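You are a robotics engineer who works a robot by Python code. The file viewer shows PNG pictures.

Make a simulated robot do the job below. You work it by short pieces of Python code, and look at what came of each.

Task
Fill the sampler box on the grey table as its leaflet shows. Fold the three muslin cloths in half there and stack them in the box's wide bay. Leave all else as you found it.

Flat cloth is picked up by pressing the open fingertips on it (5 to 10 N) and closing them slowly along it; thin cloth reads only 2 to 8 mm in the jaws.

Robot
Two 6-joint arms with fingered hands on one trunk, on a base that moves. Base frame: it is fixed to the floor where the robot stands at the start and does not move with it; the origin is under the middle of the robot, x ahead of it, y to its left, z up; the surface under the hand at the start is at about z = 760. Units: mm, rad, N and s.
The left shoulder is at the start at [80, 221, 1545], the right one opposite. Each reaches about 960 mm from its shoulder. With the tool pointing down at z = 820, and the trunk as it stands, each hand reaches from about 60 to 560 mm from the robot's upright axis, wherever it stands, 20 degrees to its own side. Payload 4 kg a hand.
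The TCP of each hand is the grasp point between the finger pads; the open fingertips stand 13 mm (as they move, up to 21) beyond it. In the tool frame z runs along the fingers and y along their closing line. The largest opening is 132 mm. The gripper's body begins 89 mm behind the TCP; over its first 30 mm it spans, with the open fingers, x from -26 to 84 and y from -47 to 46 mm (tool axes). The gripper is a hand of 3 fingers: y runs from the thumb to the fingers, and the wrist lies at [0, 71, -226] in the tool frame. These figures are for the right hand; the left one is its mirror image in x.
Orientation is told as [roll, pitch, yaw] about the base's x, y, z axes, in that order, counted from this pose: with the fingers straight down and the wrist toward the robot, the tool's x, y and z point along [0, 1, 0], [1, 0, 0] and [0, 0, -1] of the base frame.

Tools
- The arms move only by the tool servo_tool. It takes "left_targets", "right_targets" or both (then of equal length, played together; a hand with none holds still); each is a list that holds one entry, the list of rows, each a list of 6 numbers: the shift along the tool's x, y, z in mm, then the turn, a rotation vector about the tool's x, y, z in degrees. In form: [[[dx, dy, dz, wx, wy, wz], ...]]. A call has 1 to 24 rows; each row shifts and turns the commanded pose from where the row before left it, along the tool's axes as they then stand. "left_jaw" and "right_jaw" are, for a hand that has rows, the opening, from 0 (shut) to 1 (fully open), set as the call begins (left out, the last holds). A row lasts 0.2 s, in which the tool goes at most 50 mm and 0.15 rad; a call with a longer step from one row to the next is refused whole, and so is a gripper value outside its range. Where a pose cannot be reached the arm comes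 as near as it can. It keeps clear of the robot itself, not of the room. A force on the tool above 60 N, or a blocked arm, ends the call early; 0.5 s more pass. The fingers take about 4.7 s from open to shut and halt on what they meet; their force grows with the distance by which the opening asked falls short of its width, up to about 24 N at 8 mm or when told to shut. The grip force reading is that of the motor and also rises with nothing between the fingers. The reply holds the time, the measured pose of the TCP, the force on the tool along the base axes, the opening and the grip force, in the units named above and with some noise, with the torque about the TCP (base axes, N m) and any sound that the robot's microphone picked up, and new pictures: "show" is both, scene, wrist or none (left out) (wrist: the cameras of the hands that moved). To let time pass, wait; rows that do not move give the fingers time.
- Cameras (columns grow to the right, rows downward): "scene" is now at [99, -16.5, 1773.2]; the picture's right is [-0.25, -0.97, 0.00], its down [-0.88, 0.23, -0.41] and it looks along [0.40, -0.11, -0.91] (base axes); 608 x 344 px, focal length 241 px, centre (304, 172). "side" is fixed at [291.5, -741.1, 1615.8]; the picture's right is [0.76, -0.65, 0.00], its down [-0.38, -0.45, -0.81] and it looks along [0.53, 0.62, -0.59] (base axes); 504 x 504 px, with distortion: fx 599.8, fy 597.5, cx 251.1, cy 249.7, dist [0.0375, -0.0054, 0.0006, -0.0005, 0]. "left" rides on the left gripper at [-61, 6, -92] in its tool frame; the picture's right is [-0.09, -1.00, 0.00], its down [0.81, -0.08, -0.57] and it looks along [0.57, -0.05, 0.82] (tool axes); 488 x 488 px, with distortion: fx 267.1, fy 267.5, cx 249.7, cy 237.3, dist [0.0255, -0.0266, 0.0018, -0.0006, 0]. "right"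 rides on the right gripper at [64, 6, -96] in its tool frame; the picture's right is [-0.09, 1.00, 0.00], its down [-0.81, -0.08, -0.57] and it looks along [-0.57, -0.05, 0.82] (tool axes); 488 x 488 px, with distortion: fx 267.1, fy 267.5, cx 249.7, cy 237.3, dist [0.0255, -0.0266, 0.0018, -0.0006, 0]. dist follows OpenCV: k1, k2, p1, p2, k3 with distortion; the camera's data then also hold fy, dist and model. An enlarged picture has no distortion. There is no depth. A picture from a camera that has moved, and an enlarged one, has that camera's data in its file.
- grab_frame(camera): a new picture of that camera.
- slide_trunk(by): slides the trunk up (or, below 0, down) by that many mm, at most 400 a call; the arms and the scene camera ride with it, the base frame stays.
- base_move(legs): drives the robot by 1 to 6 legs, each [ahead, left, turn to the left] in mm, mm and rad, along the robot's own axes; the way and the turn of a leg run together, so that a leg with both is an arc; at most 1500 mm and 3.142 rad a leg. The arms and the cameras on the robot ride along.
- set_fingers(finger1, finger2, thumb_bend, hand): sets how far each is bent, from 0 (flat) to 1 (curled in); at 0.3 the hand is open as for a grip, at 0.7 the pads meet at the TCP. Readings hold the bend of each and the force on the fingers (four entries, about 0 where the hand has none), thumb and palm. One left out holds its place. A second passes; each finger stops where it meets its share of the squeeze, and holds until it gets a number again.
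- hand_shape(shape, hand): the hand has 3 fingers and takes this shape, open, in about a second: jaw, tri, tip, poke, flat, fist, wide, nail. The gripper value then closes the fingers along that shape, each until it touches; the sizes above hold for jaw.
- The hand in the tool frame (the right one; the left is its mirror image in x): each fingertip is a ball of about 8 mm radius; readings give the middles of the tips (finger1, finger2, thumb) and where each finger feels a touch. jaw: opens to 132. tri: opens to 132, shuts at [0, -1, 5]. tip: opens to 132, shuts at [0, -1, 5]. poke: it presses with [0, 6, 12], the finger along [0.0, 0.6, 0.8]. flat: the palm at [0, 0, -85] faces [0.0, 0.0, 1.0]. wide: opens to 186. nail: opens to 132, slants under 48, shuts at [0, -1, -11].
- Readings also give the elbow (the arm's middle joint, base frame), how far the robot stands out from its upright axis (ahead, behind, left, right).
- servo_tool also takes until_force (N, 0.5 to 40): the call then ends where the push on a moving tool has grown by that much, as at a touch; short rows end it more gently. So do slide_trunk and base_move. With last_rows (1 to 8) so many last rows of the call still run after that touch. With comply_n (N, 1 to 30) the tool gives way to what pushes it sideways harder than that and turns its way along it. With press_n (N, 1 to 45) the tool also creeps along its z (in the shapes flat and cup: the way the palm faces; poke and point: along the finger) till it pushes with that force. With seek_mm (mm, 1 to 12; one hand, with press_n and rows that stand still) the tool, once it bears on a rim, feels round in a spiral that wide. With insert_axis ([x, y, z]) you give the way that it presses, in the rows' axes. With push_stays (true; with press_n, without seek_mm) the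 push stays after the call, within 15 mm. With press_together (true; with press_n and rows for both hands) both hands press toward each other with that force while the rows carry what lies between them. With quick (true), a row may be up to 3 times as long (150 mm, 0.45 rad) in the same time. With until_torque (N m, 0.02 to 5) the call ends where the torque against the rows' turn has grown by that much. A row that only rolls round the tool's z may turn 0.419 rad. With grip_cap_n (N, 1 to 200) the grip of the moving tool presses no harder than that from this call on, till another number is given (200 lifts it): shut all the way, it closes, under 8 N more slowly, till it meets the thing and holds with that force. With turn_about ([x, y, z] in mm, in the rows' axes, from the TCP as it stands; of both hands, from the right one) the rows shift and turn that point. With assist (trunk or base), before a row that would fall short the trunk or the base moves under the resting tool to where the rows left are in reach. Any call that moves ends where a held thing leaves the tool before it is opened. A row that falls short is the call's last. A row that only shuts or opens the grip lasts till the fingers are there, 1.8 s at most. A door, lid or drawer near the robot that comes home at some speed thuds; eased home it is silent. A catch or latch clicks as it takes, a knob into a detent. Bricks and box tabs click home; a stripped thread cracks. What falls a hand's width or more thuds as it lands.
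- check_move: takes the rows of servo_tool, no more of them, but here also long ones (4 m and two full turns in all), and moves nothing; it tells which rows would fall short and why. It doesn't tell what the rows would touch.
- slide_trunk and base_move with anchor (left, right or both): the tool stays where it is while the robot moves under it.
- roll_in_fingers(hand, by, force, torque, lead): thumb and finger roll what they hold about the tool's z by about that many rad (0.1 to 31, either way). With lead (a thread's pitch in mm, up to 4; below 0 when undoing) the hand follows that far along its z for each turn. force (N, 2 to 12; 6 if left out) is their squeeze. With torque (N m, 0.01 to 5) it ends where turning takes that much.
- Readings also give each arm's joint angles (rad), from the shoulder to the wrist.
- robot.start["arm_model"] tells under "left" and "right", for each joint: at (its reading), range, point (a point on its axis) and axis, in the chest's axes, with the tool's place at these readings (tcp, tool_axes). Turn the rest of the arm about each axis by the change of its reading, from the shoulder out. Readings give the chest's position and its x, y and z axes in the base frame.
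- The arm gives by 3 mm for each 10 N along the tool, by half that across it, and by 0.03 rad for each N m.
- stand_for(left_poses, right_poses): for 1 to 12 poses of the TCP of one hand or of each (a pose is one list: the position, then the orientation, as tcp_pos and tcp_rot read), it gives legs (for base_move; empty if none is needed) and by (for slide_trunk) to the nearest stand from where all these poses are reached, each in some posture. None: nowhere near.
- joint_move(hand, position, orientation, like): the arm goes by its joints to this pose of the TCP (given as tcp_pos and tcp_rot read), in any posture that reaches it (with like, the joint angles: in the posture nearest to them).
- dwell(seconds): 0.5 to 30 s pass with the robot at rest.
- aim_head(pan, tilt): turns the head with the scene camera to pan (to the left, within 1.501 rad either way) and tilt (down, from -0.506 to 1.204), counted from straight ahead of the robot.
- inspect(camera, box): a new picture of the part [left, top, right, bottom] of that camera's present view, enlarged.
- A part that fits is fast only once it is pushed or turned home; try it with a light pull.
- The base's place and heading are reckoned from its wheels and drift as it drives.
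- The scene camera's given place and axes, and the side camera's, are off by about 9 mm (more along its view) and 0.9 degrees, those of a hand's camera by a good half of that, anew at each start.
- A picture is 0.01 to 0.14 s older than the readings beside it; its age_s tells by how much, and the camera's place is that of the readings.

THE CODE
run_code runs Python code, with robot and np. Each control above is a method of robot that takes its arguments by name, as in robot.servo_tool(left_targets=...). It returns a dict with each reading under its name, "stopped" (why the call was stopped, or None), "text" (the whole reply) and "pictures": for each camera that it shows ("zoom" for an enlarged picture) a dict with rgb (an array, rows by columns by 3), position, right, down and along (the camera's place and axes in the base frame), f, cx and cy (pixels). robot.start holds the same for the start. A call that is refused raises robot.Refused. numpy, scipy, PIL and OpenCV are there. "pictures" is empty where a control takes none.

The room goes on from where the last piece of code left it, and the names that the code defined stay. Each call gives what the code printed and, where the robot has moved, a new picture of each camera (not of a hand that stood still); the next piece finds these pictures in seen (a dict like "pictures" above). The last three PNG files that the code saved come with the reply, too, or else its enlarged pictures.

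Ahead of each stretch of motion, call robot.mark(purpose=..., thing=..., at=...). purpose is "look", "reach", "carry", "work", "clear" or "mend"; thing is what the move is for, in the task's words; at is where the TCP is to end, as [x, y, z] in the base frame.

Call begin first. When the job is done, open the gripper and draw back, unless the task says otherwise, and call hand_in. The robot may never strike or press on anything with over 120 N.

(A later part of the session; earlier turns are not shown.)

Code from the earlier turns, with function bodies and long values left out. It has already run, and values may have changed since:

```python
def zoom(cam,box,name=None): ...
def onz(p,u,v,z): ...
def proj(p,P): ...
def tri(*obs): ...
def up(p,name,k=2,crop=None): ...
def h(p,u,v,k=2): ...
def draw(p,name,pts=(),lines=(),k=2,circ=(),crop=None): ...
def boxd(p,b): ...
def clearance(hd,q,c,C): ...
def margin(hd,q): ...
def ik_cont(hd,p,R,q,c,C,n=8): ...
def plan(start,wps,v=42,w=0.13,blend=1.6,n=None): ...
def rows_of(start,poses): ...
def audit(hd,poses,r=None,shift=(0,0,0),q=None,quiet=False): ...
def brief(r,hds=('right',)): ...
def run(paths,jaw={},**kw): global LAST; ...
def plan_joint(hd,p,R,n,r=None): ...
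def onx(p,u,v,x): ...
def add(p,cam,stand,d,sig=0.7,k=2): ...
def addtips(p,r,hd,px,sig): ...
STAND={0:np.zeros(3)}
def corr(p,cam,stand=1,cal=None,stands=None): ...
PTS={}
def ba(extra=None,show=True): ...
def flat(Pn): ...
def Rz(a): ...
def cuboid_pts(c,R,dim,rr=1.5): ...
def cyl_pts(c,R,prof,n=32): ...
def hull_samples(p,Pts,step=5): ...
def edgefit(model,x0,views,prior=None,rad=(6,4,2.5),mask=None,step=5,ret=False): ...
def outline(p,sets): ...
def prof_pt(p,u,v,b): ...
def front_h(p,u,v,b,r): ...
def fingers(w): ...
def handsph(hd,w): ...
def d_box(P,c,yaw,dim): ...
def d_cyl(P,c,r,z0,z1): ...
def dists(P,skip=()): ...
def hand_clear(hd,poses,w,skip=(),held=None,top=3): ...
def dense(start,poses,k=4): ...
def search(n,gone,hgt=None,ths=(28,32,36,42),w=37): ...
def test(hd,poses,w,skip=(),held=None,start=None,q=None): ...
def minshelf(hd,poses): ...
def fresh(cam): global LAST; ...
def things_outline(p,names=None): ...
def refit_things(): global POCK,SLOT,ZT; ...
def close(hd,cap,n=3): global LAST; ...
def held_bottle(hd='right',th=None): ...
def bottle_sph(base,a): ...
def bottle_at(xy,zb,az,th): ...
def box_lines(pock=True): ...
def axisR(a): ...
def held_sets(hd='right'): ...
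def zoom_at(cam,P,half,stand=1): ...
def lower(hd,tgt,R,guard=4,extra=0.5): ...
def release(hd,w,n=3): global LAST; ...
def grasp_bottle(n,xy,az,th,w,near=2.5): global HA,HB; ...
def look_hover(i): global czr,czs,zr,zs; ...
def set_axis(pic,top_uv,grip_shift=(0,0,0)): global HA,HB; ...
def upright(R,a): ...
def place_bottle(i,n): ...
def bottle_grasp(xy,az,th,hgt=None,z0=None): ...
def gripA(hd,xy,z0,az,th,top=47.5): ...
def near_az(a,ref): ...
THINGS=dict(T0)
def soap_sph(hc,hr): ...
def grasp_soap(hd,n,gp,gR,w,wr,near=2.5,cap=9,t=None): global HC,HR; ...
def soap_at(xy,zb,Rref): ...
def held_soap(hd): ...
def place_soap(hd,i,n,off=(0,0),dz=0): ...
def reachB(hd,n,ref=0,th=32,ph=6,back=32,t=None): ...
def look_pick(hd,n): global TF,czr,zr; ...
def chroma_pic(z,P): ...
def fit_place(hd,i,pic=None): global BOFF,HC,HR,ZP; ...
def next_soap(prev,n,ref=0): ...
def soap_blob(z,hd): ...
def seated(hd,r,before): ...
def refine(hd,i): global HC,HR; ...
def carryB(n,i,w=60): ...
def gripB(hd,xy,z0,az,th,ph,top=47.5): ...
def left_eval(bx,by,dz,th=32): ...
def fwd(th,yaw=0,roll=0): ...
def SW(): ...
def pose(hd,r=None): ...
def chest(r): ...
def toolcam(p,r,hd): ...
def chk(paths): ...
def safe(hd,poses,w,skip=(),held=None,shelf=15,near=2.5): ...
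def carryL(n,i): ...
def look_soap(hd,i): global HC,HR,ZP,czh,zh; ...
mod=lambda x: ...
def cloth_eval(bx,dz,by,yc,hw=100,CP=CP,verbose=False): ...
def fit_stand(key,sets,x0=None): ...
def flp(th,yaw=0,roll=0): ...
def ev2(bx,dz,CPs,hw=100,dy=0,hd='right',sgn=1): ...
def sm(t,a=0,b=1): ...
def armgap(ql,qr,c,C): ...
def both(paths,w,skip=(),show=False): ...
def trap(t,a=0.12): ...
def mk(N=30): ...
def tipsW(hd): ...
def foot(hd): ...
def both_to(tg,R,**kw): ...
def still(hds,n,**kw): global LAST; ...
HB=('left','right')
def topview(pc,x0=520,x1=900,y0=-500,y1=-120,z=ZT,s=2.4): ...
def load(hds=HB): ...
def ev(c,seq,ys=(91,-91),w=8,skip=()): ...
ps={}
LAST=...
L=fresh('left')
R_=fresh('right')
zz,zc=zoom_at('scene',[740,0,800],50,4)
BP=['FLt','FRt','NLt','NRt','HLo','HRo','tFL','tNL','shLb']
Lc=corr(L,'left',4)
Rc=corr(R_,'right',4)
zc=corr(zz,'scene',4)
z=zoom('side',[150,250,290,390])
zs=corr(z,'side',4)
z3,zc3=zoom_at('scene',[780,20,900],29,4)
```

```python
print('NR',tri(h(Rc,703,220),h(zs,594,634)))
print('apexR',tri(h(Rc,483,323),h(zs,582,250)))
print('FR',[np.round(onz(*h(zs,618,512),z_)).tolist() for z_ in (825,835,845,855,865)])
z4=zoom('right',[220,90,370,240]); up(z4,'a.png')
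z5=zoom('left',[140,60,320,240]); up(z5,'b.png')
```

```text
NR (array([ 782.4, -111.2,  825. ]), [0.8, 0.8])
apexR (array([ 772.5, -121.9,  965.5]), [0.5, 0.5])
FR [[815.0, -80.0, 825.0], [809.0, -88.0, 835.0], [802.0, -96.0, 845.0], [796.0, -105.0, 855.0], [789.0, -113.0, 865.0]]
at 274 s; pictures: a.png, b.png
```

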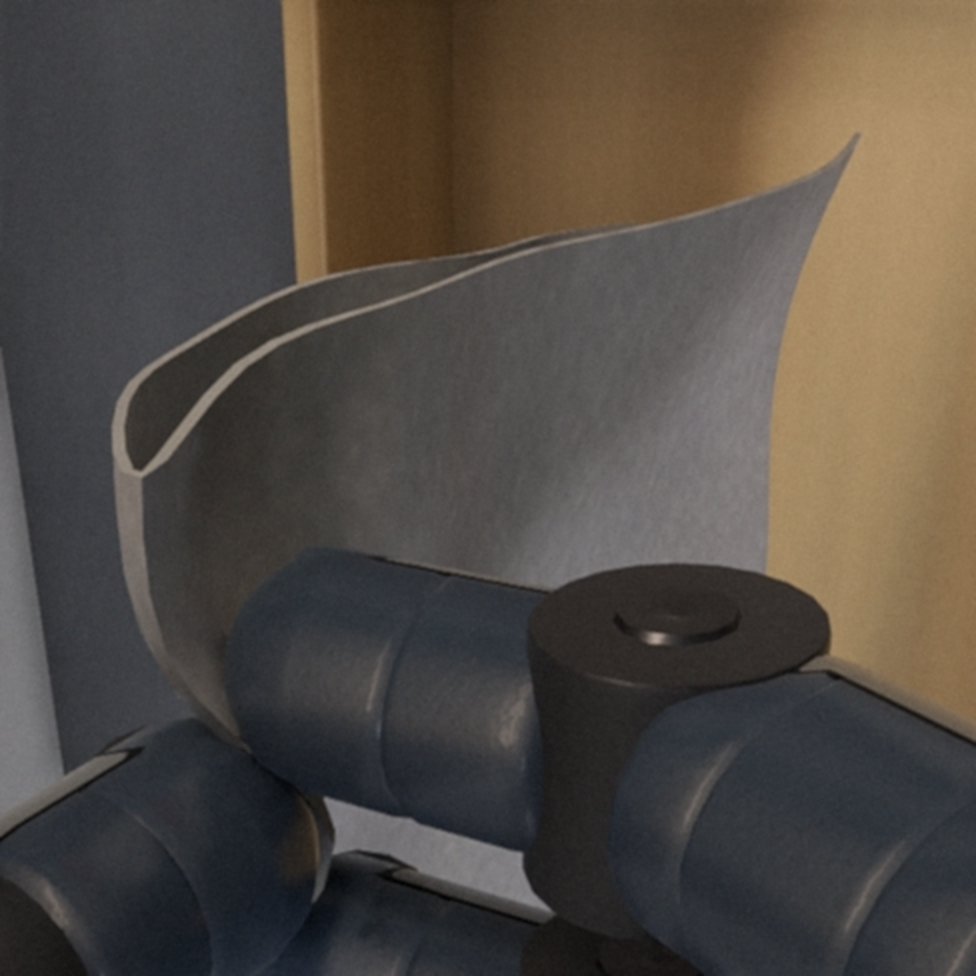

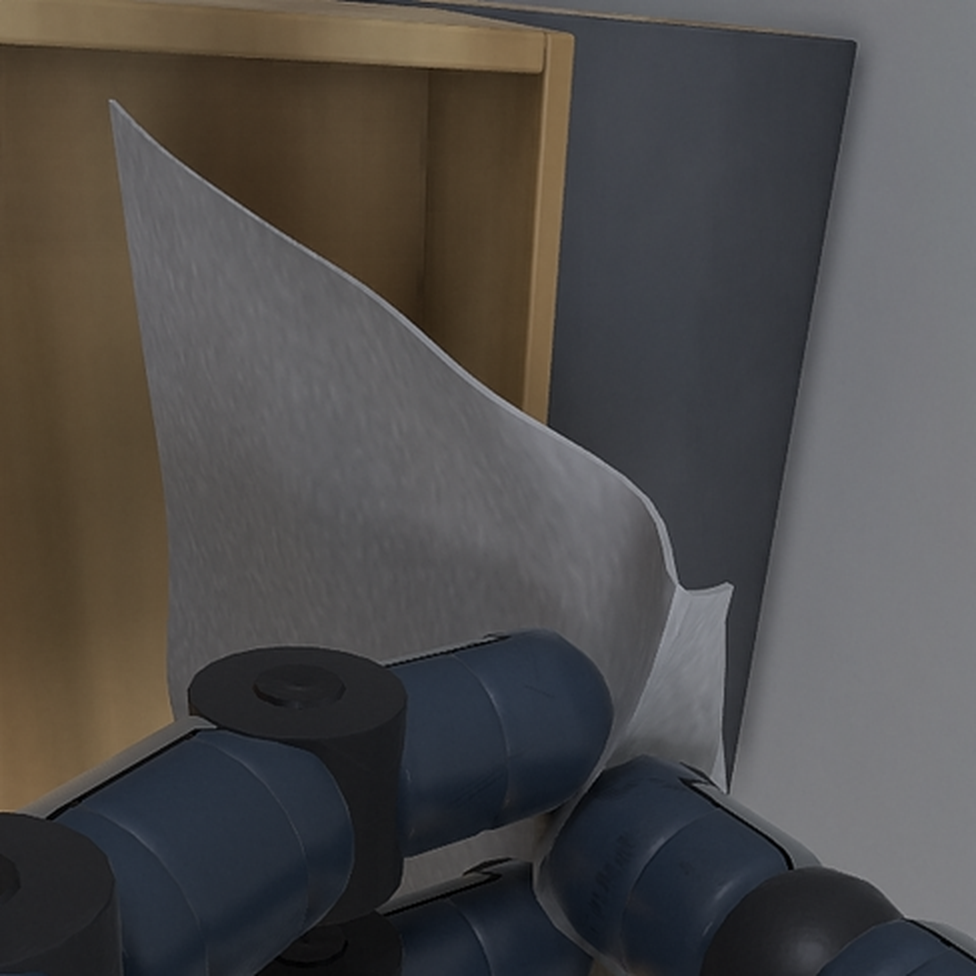

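```python
YS={'left':82.5,'right':-98.5}
wp=[(815,912,38,18),(850,901,38,10),(850,896,37,5),(836,889,33,12),(810,868,24,16),(785,845,13,16),(760,820,0,14),(741,801,-9,9)]
ps={hd:plan(pose(hd),[(np.array([x,YS[hd],z]),flp(th),v) for x,z,th,v in wp],w=0.085,blend=1.0,n=24) for hd in HB}
both(ps,5,show=True)
for hd in HB: print(hand_clear(hd,[ps[hd][-1]],18), hand_clear(hd,[(ps[hd][-1][0]+[3,0,12],flp(-9))],24))
print([ (k,THINGS[k]) for k in THINGS if 'blue bot' in k] if isinstance(THINGS,dict) else THINGS[:3])
```

```text
0 66 [([778.0, 89.0, 950.0], [-0.43, -0.21, 1.75, -1.07, -0.48, -2.01]), ([777.0, -92.0, 951.0], [-0.46, -0.2, 1.74, -1.11, -0.49, -1.98])]
1 66 [([788.0, 87.0, 940.0], [-0.42, -0.18, 1.69, -1.15, -0.46, -1.93]), ([787.0, -94.0, 940.0], [-0.44, -0.17, 1.68, -1.17, -0.46, -1.91])]
2 65 [([799.0, 85.0, 929.0], [-0.41, -0.15, 1.62, -1.23, -0.43, -1.84]), ([798.0, -96.0, 929.0], [-0.43, -0.14, 1.62, -1.24, -0.43, -1.84])]
3 65 [([809.0, 84.0, 918.0], [-0.4, -0.12, 1.56, -1.33, -0.41, -1.74]), ([809.0, -97.0, 919.0], [-0.41, -0.11, 1.55, -1.32, -0.41, -1.75])]
4 65 [([819.0, 83.0, 911.0], [-0.4, -0.09, 1.5, -1.39, -0.4, -1.67]), ([818.0, -98.0, 911.0], [-0.4, -0.09, 1.5, -1.39, -0.39, -1.68])]
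5 65 [([827.0, 82.0, 908.0], [-0.39, -0.07, 1.47, -1.41, -0.39, -1.65]), ([826.0, -98.0, 908.0], [-0.39, -0.06, 1.47, -1.41, -0.38, -1.66])]
6 65 [([835.0, 82.0, 906.0], [-0.38, -0.04, 1.44, -1.43, -0.38, -1.63]), ([834.0, -98.0, 906.0], [-0.38, -0.04, 1.44, -1.43, -0.37, -1.64])]
7 65 [([843.0, 82.0, 903.0], [-0.37, -0.02, 1.41, -1.46, -0.37, -1.61]), ([843.0, -98.0, 903.0], [-0.37, -0.02, 1.41, -1.45, -0.36, -1.62])]
8 65 [([849.0, 82.0, 900.0], [-0.36, -0.0, 1.38, -1.47, -0.36, -1.59]), ([849.0, -98.0, 900.0], [-0.37, 0.0, 1.38, -1.47, -0.35, -1.6])]
9 65 [([849.0, 82.0, 896.0], [-0.36, 0.0, 1.37, -1.43, -0.36, -1.63]), ([849.0, -98.0, 896.0], [-0.36, 0.01, 1.37, -1.43, -0.35, -1.64])]
10 65 [([842.0, 82.0, 892.0], [-0.36, -0.0, 1.39, -1.29, -0.37, -1.76]), ([842.0, -98.0, 892.0], [-0.37, -0.0, 1.39, -1.29, -0.36, -1.77])]
11 65 [([832.0, 82.0, 886.0], [-0.36, -0.01, 1.41, -1.13, -0.39, -1.92]), ([832.0, -98.0, 886.0], [-0.37, -0.01, 1.4, -1.13, -0.38, -1.93])]
12 65 [([821.0, 82.0, 877.0], [-0.36, -0.01, 1.42, -0.97, -0.42, -2.07]), ([822.0, -98.0, 877.0], [-0.37, -0.01, 1.42, -0.96, -0.41, -2.08])]
13 65 [([811.0, 82.0, 869.0], [-0.36, -0.01, 1.43, -0.83, -0.46, -2.2]), ([811.0, -98.0, 869.0], [-0.37, -0.01, 1.42, -0.82, -0.45, -2.21])]
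14 65 [([801.0, 82.0, 860.0], [-0.36, -0.01, 1.42, -0.7, -0.5, -2.32]), ([801.0, -98.0, 860.0], [-0.36, -0.0, 1.42, -0.69, -0.5, -2.33])]
15 65 [([792.0, 82.0, 851.0], [-0.36, 0.0, 1.42, -0.59, -0.55, -2.41]), ([792.0, -98.0, 852.0], [-0.36, 0.01, 1.41, -0.58, -0.55, -2.43])]
16 65 [([783.0, 82.0, 843.0], [-0.35, 0.02, 1.4, -0.5, -0.61, -2.49]), ([783.0, -98.0, 843.0], [-0.35, 0.02, 1.4, -0.49, -0.6, -2.51])]
17 65 [([775.0, 82.0, 835.0], [-0.34, 0.04, 1.38, -0.43, -0.66, -2.55]), ([775.0, -98.0, 835.0], [-0.35, 0.04, 1.38, -0.42, -0.66, -2.57])]
18 65 [([767.0, 82.0, 827.0], [-0.34, 0.06, 1.35, -0.36, -0.71, -2.61]), ([767.0, -98.0, 827.0], [-0.34, 0.06, 1.35, -0.36, -0.71, -2.62])]
19 65 [([760.0, 82.0, 820.0], [-0.33, 0.08, 1.32, -0.31, -0.76, -2.65]), ([760.0, -98.0, 820.0], [-0.34, 0.08, 1.31, -0.31, -0.75, -2.66])]
20 65 [([754.0, 82.0, 814.0], [-0.33, 0.09, 1.29, -0.28, -0.79, -2.67]), ([754.0, -98.0, 814.0], [-0.33, 0.1, 1.29, -0.28, -0.78, -2.68])]
21 65 [([749.0, 82.0, 809.0], [-0.32, 0.11, 1.26, -0.25, -0.81, -2.69]), ([749.0, -98.0, 809.0], [-0.33, 0.12, 1.26, -0.25, -0.81, -2.7])]
22 65 [([743.0, 82.0, 803.0], [-0.32, 0.13, 1.23, -0.23, -0.84, -2.71]), ([743.0, -98.0, 803.0], [-0.32, 0.13, 1.23, -0.23, -0.84, -2.72])]
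23 65 [([741.0, 82.0, 801.0], [-0.32, 0.14, 1.22, -0.22, -0.85, -2.71]), ([741.0, -98.0, 801.0], [-0.32, 0.14, 1.21, -0.22, -0.85, -2.73])]
rows 24 ikerr 0.0 margin 0.28 dq 0.17 armgap 65 {'shelf': 34, 'leaf': 63, 'wall': 150, 'wallR': 680}
   left step 15.3 4.1 [('pink bottle', 7.8), ('teal bottle', 8.8), ('box low', 16.9)]
   right step 15.3 4.1 [('blue bottle', 3.8), ('box low', 16.9), ('yellow bottle', 20.4)]
   check_move True
[('pink bottle', 6.2), ('teal bottle', 7.4), ('box low', 13.3)] [('pink bottle', 9.8), ('teal bottle', 10.6), ('box low', 21.5)]
[('blue bottle', 2.0), ('box low', 13.3), ('yellow bottle', 18.7)] [('blue bottle', 5.8), ('box low', 21.5), ('yellow bottle', 21.9)]
[('blue bottle', ('b', np.float64(685.1062421983459), np.float64(-107.74240641782617), np.float64(767.0349883576232)))]
at 274 s; pictures: scene, right, left, side
```

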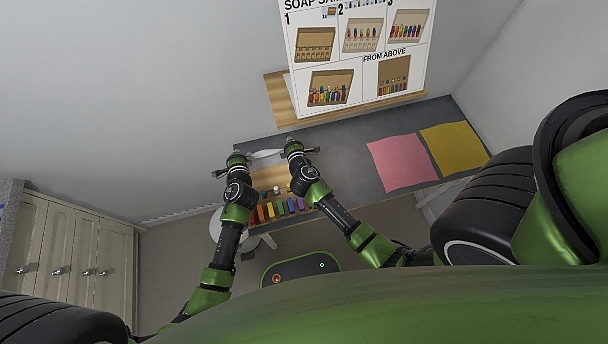

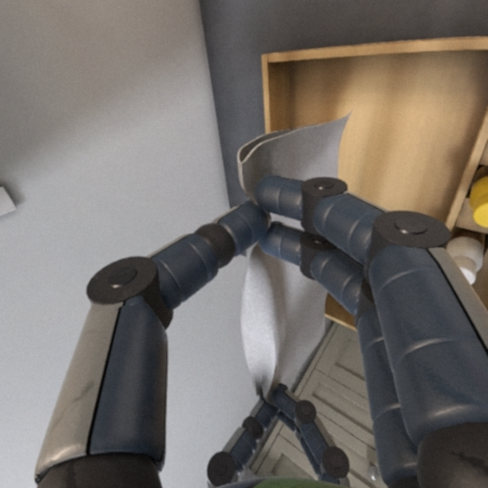

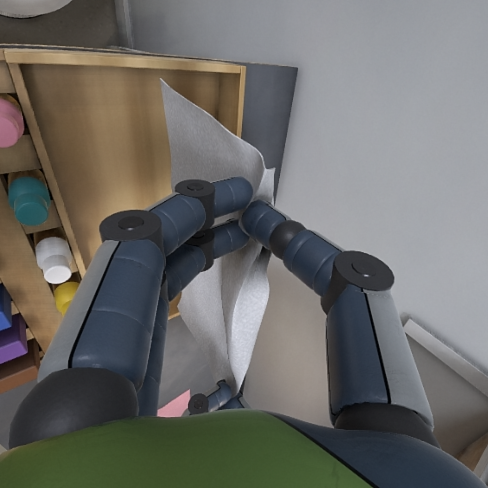

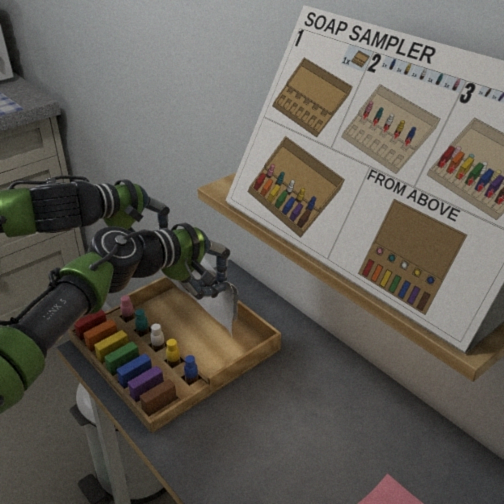

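```python
run({hd:ps[hd][:19] for hd in HB})
L=fresh('left'); R_=fresh('right'); up(L,'l.png'); up(R_,'r.png')
z=zoom('side',[150,250,290,390]); up(z,'a.png')
```

```text
t 278.8 stopped None chest [239.6, -4.6, 1511.5]
left [767.7, 88.6, 826.5] [0.005, 0.058, -3.129] F [-0.3, 0.0, -0.3] w 0.0 g 12.7 ff [0.1, 0.0, 0.0, 0.0, 0.0, 0.0] tips [[-12.2, 6.2, 4.6], [12.7, 6.3, 4.5], [-0.3, -5.5, 3.1]]
right [769.5, -92.3, 827.2] [0.0, 0.063, -3.133] F [0.3, 0.0, 0.1] w 4.6 g 12.9 ff [0.0, 0.0, 0.0, 0.0, 0.0, 0.1] tips [[12.0, 6.3, 3.9], [-12.3, 5.5, 3.0], [-0.2, -5.2, 1.0]]
  err left [ 0.2  2.1 -0.5] [-0.3  0.3  0.1]
  err right [0.1 2.2 0.1] [ 0.   0.1 -0.1]
at 279 s; pictures: scene, right, left, side, l.png, r.png, a.png
```

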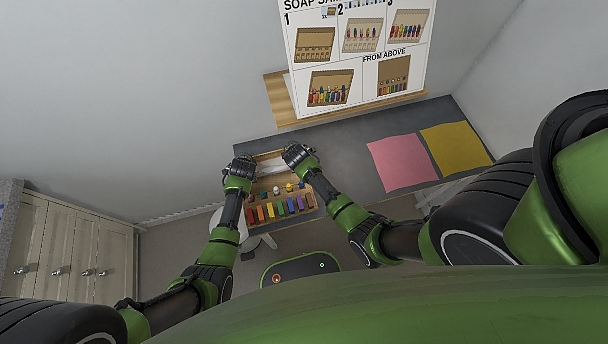

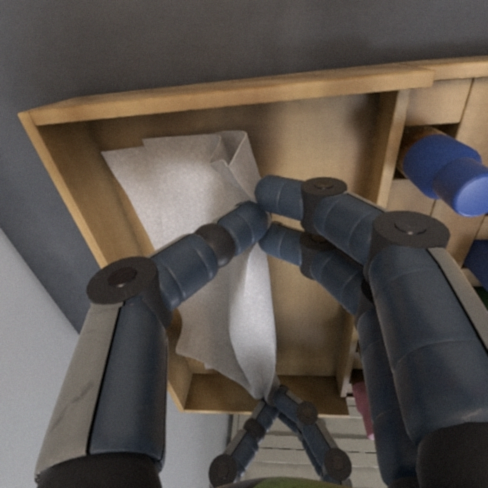

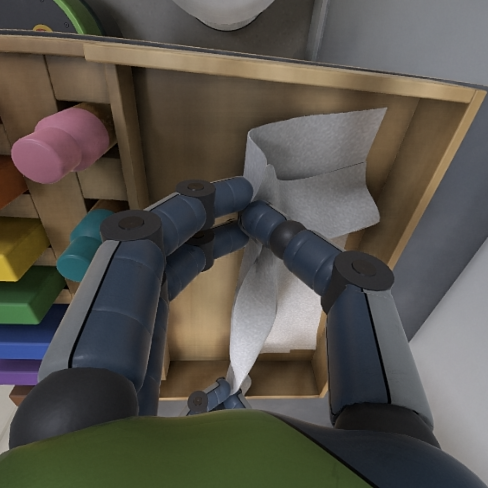

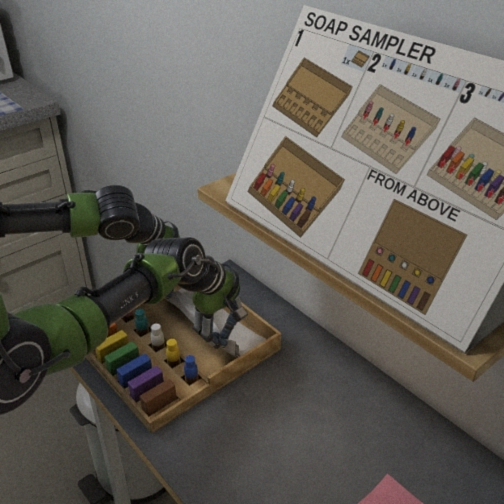

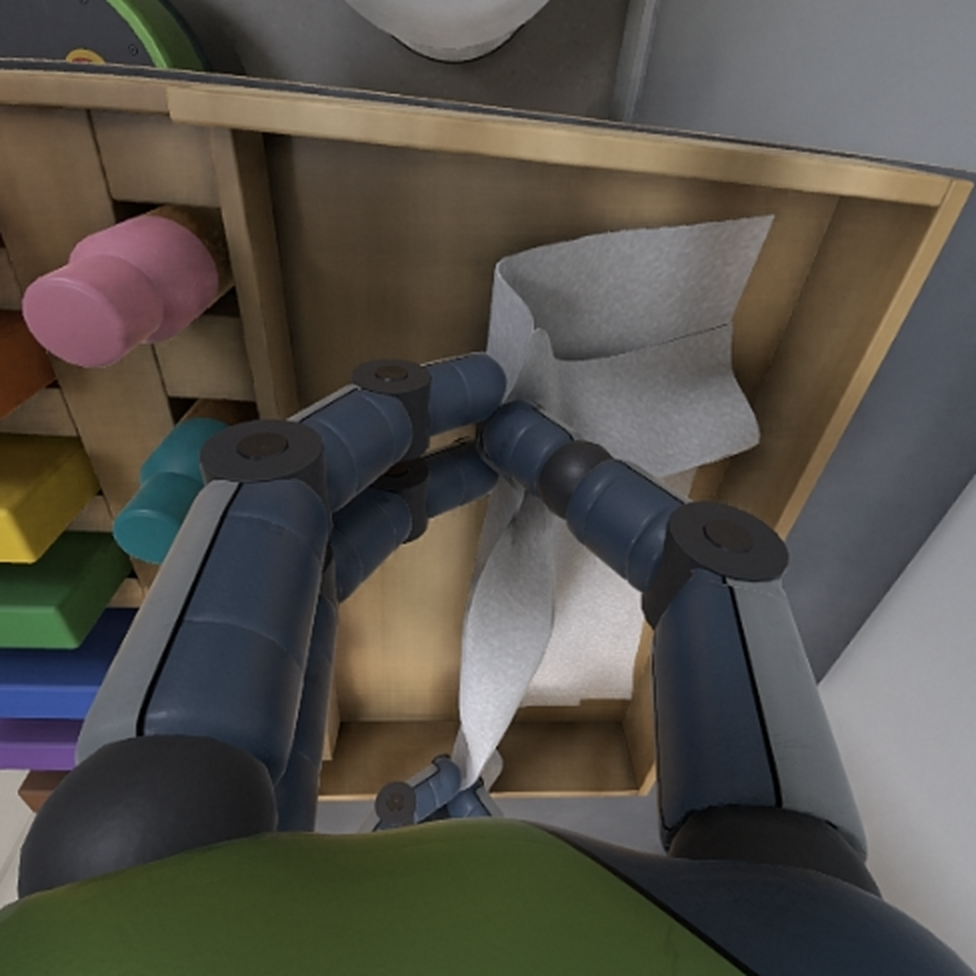

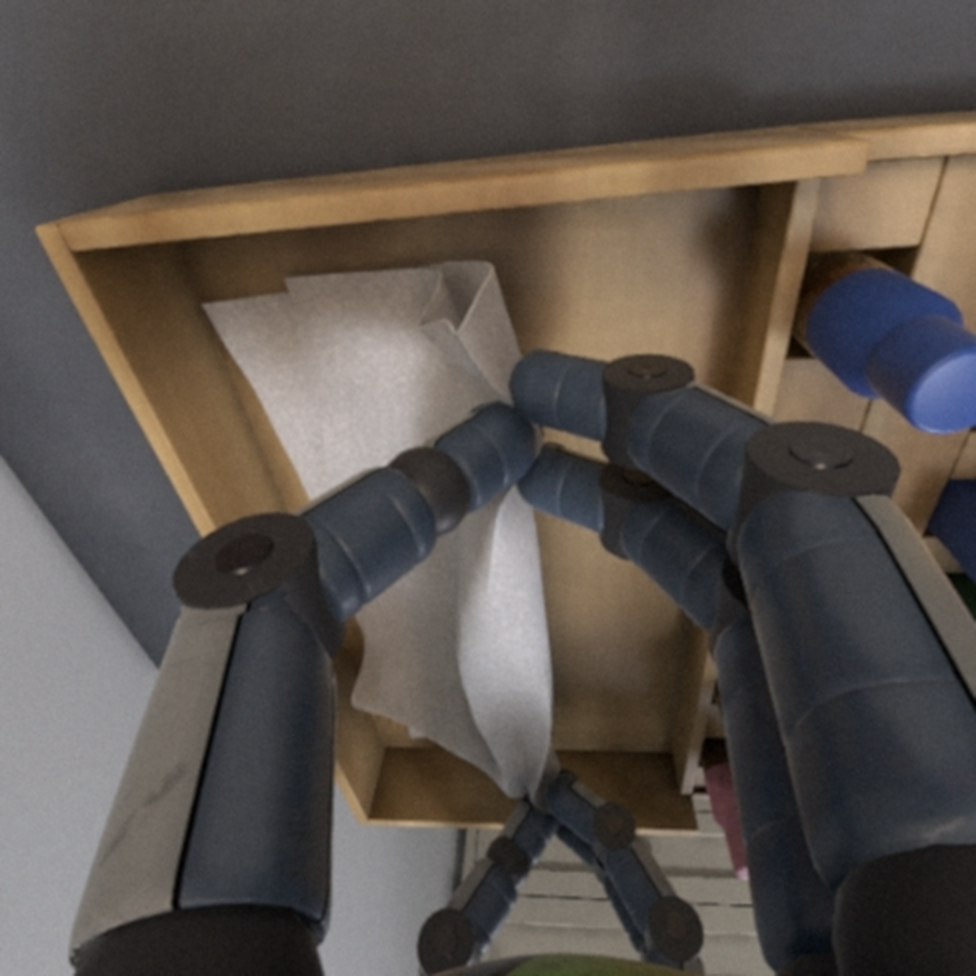

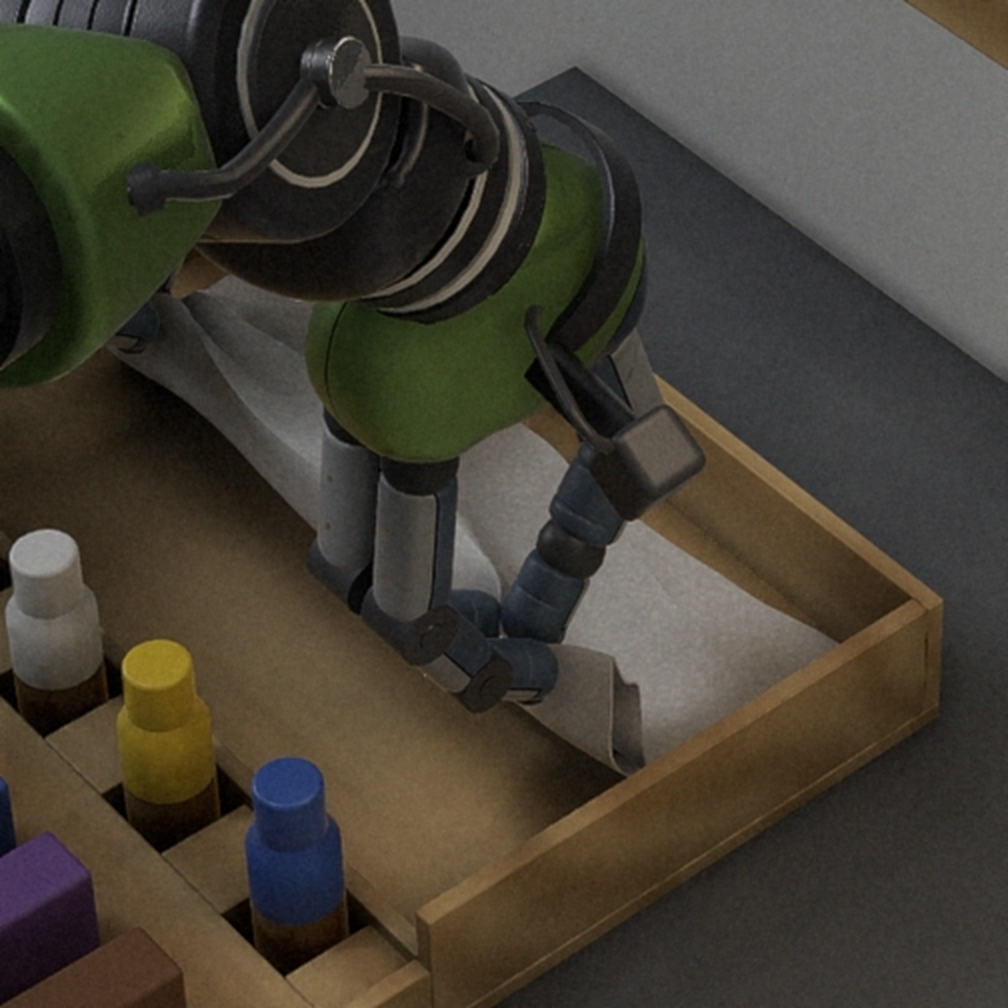

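```python
ps={hd:plan(pose(hd),[(np.array([755,YS[hd]+1.5,814]),flp(-4),9),(np.array([742.5,YS[hd]+1.5,801]),flp(-11),7)],w=0.07,blend=1.0,n=6) for hd in HB}
if both(ps,5): run(ps,until_force=4)
L=fresh('left'); R_=fresh('right'); up(L,'l.png'); up(R_,'r.png')
z=zoom('side',[150,250,290,390]); up(z,'a.png')
```

```text
rows 6 ikerr 0.0 margin 0.25 dq 0.05 armgap 65 {'shelf': 28, 'leaf': 58, 'wall': 168, 'wallR': 719}
   left step 8.2 3.5 [('pink bottle', 9.8), ('teal bottle', 12.1), ('box low', 18.6)]
   right step 8.3 3.5 [('blue bottle', 6.6), ('box low', 18.6), ('yellow bottle', 21.0)]
   check_move True
t 280.8 stopped None chest [240.1, -4.6, 1511.5]
left [743.0, 88.2, 801.1] [-0.003, -0.185, -3.136] F [0.2, 0.1, 0.5] w 0.0 g 12.8 ff [0.0, 0.0, 0.0, 0.0, 0.1, 0.0] tips [[-12.2, 6.2, 4.6], [11.9, 5.1, 3.9], [-0.3, -5.5, 3.1]]
right [745.0, -93.3, 801.1] [0.002, -0.187, -3.133] F [-0.1, 1.1, 0.1] w 4.6 g 13.2 ff [0.0, 0.1, 0.1, 0.1, 0.1, 0.1] tips [[12.0, 6.3, 3.9], [-12.3, 5.5, 3.0], [-0.1, -6.1, 0.5]]
  err left [-0.   0.4  0.1] [ 0.2 -0.4 -0.3]
  err right [ 0.2 -0.1  0.1] [-0.1 -0.3 -0. ]
at 281 s; pictures: scene, right, left, side, l.png, r.png, a.png
```

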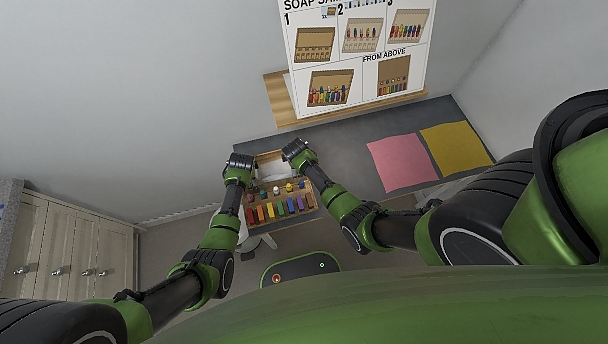

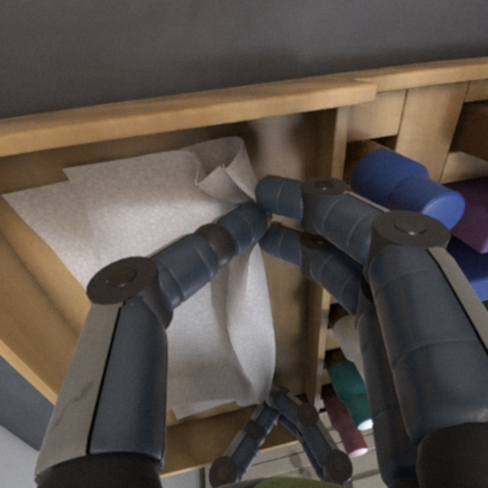

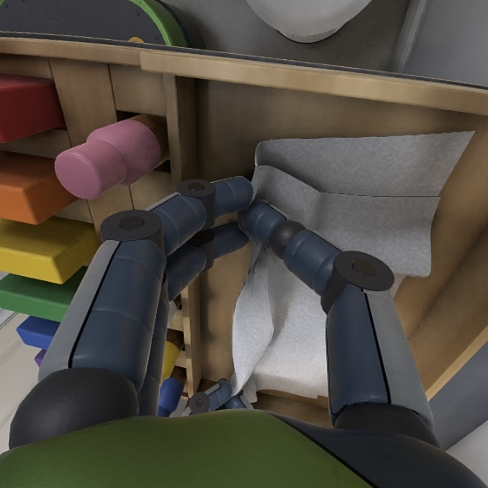

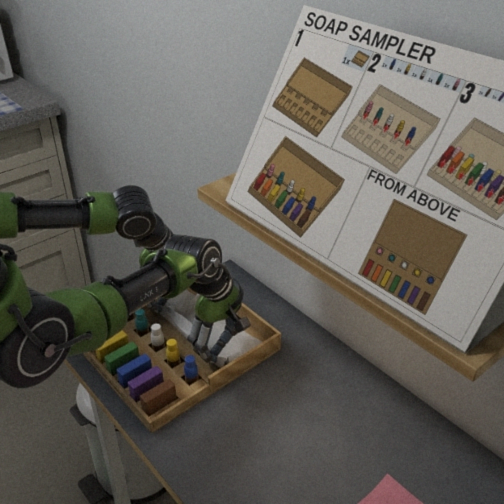

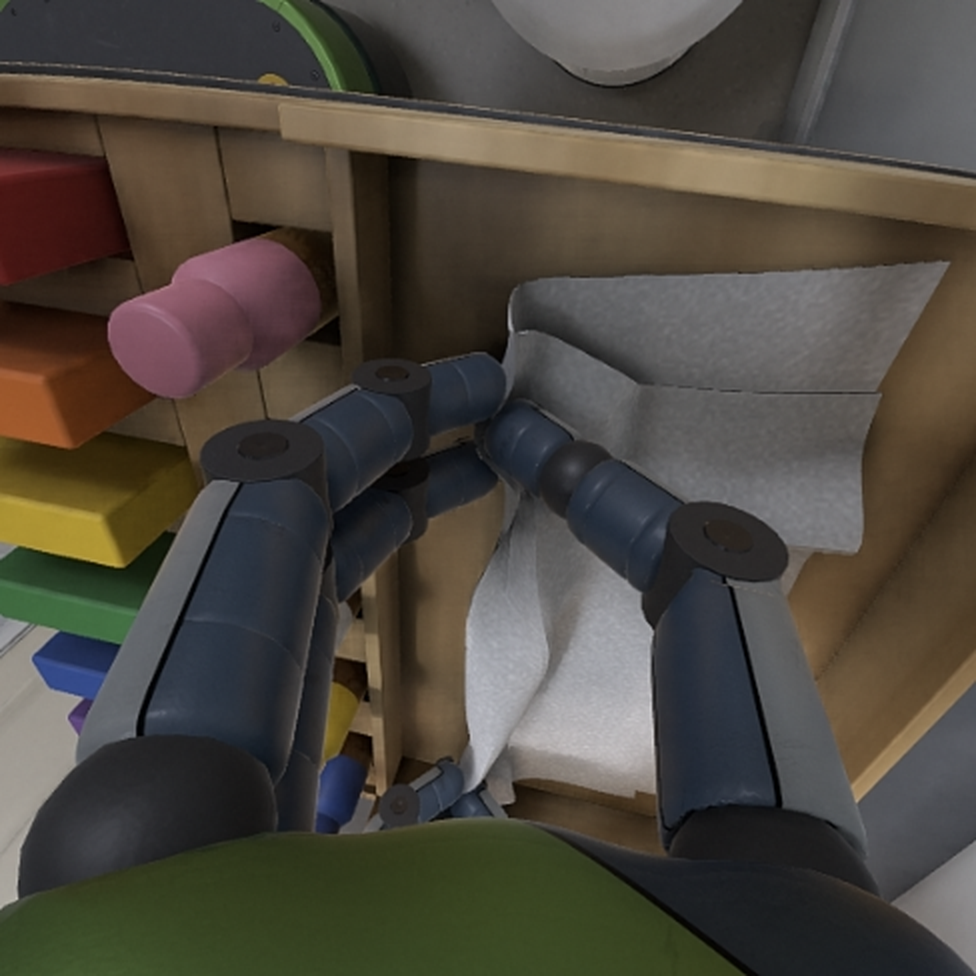

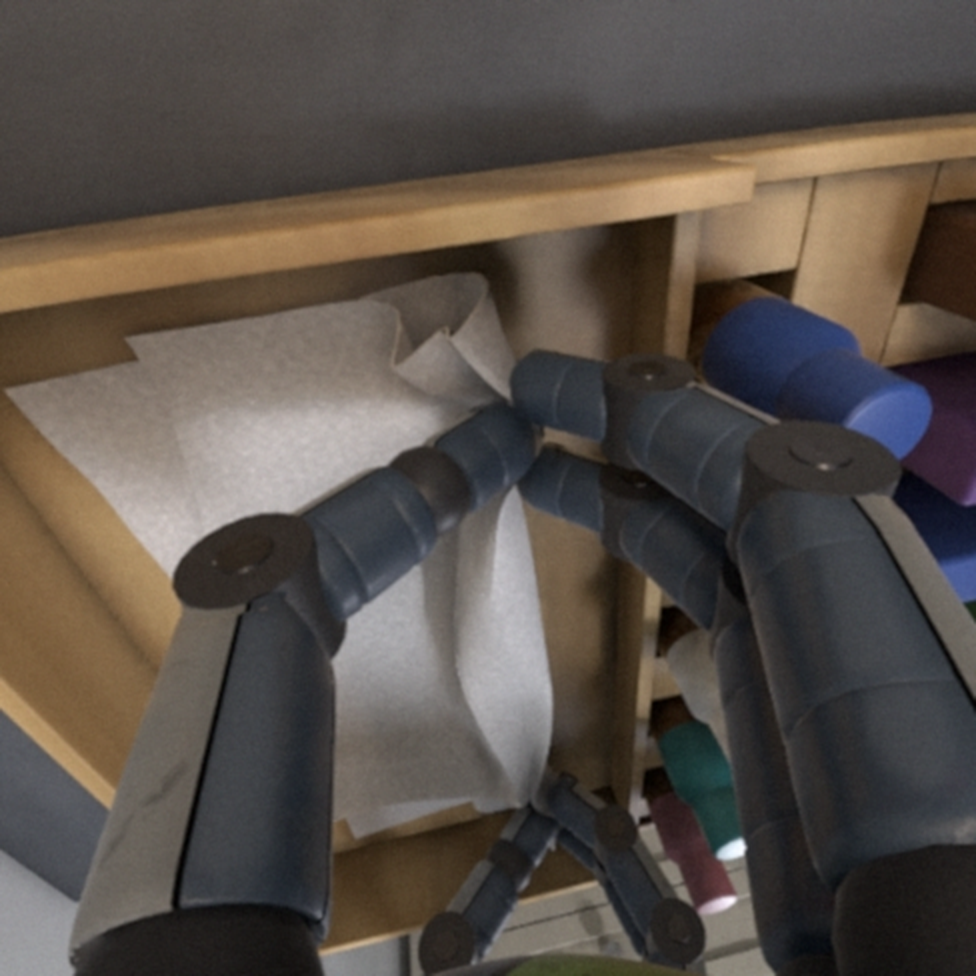

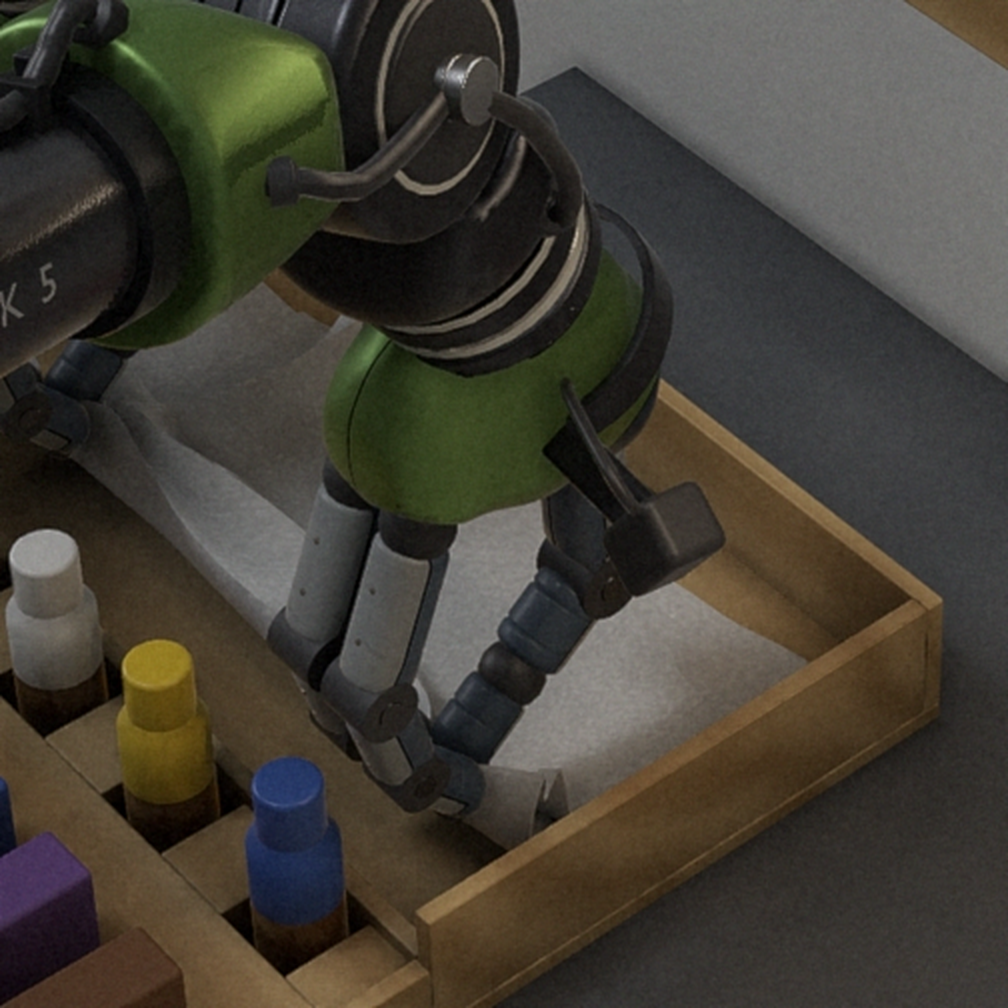

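```python
robot.mark(purpose='clear',thing='white muslin cloth',at=[760,-7,850])
ps={}
for hd in HB:
    p,R=pose(hd); ps[hd]=[(p,R)]*2+[(p+[0.5,0,2],R)]+plan((p+[0.5,0,2],R),[(p+[3,0,22],flp(-8),10),(p+[14,0,52],flp(4),14)],w=0.09,blend=1.2,n=6)
if both(ps,24): run(ps,jaw={'left':24/132,'right':24/132})
L=fresh('left'); R_=fresh('right'); up(L,'l.png'); up(R_,'r.png')
z=zoom('side',[150,250,290,390]); up(z,'a.png')
```

```text
rows 9 ikerr 0.0 margin 0.26 dq 0.07 armgap 65 {'shelf': 19, 'leaf': 46, 'wall': 168, 'wallR': 712}
   left step 12.3 4.6 [('pink bottle', 6.7), ('teal bottle', 9.6), ('box low', 12.8)]
   right step 12.3 4.6 [('blue bottle', 3.4), ('box low', 13.1), ('yellow bottle', 18.5)]
   check_move True
t 284.0 stopped None chest [239.7, -4.7, 1511.5]
left [757.3, 87.9, 853.5] [0.002, 0.066, -3.129] F [-0.9, 0.3, -0.6] w 25.1 g 0.1 ff [0.0, 0.0, 0.1, 0.1, 0.0, 0.0] tips [[-13.0, 19.5, 4.8], [10.8, 20.6, 4.7], [0.0, -20.5, 4.5]]
right [759.1, -92.8, 853.3] [-0.003, 0.065, -3.133] F [0.4, 0.0, -0.4] w 24.1 g 0.0 ff [0.0, 0.0, 0.1, 0.1, 0.1, 0.1] tips [[12.1, 20.4, 5.2], [-11.6, 20.1, 4.7], [0.0, -21.3, 4.0]]
  err left [ 0.3 -0.4  0.4] [-0.1  0.2  0.2]
  err right [0.1 0.4 0.2] [ 0.2  0.3 -0.1]
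at 284 s; pictures: scene, right, left, side, l.png, r.png, a.png
```

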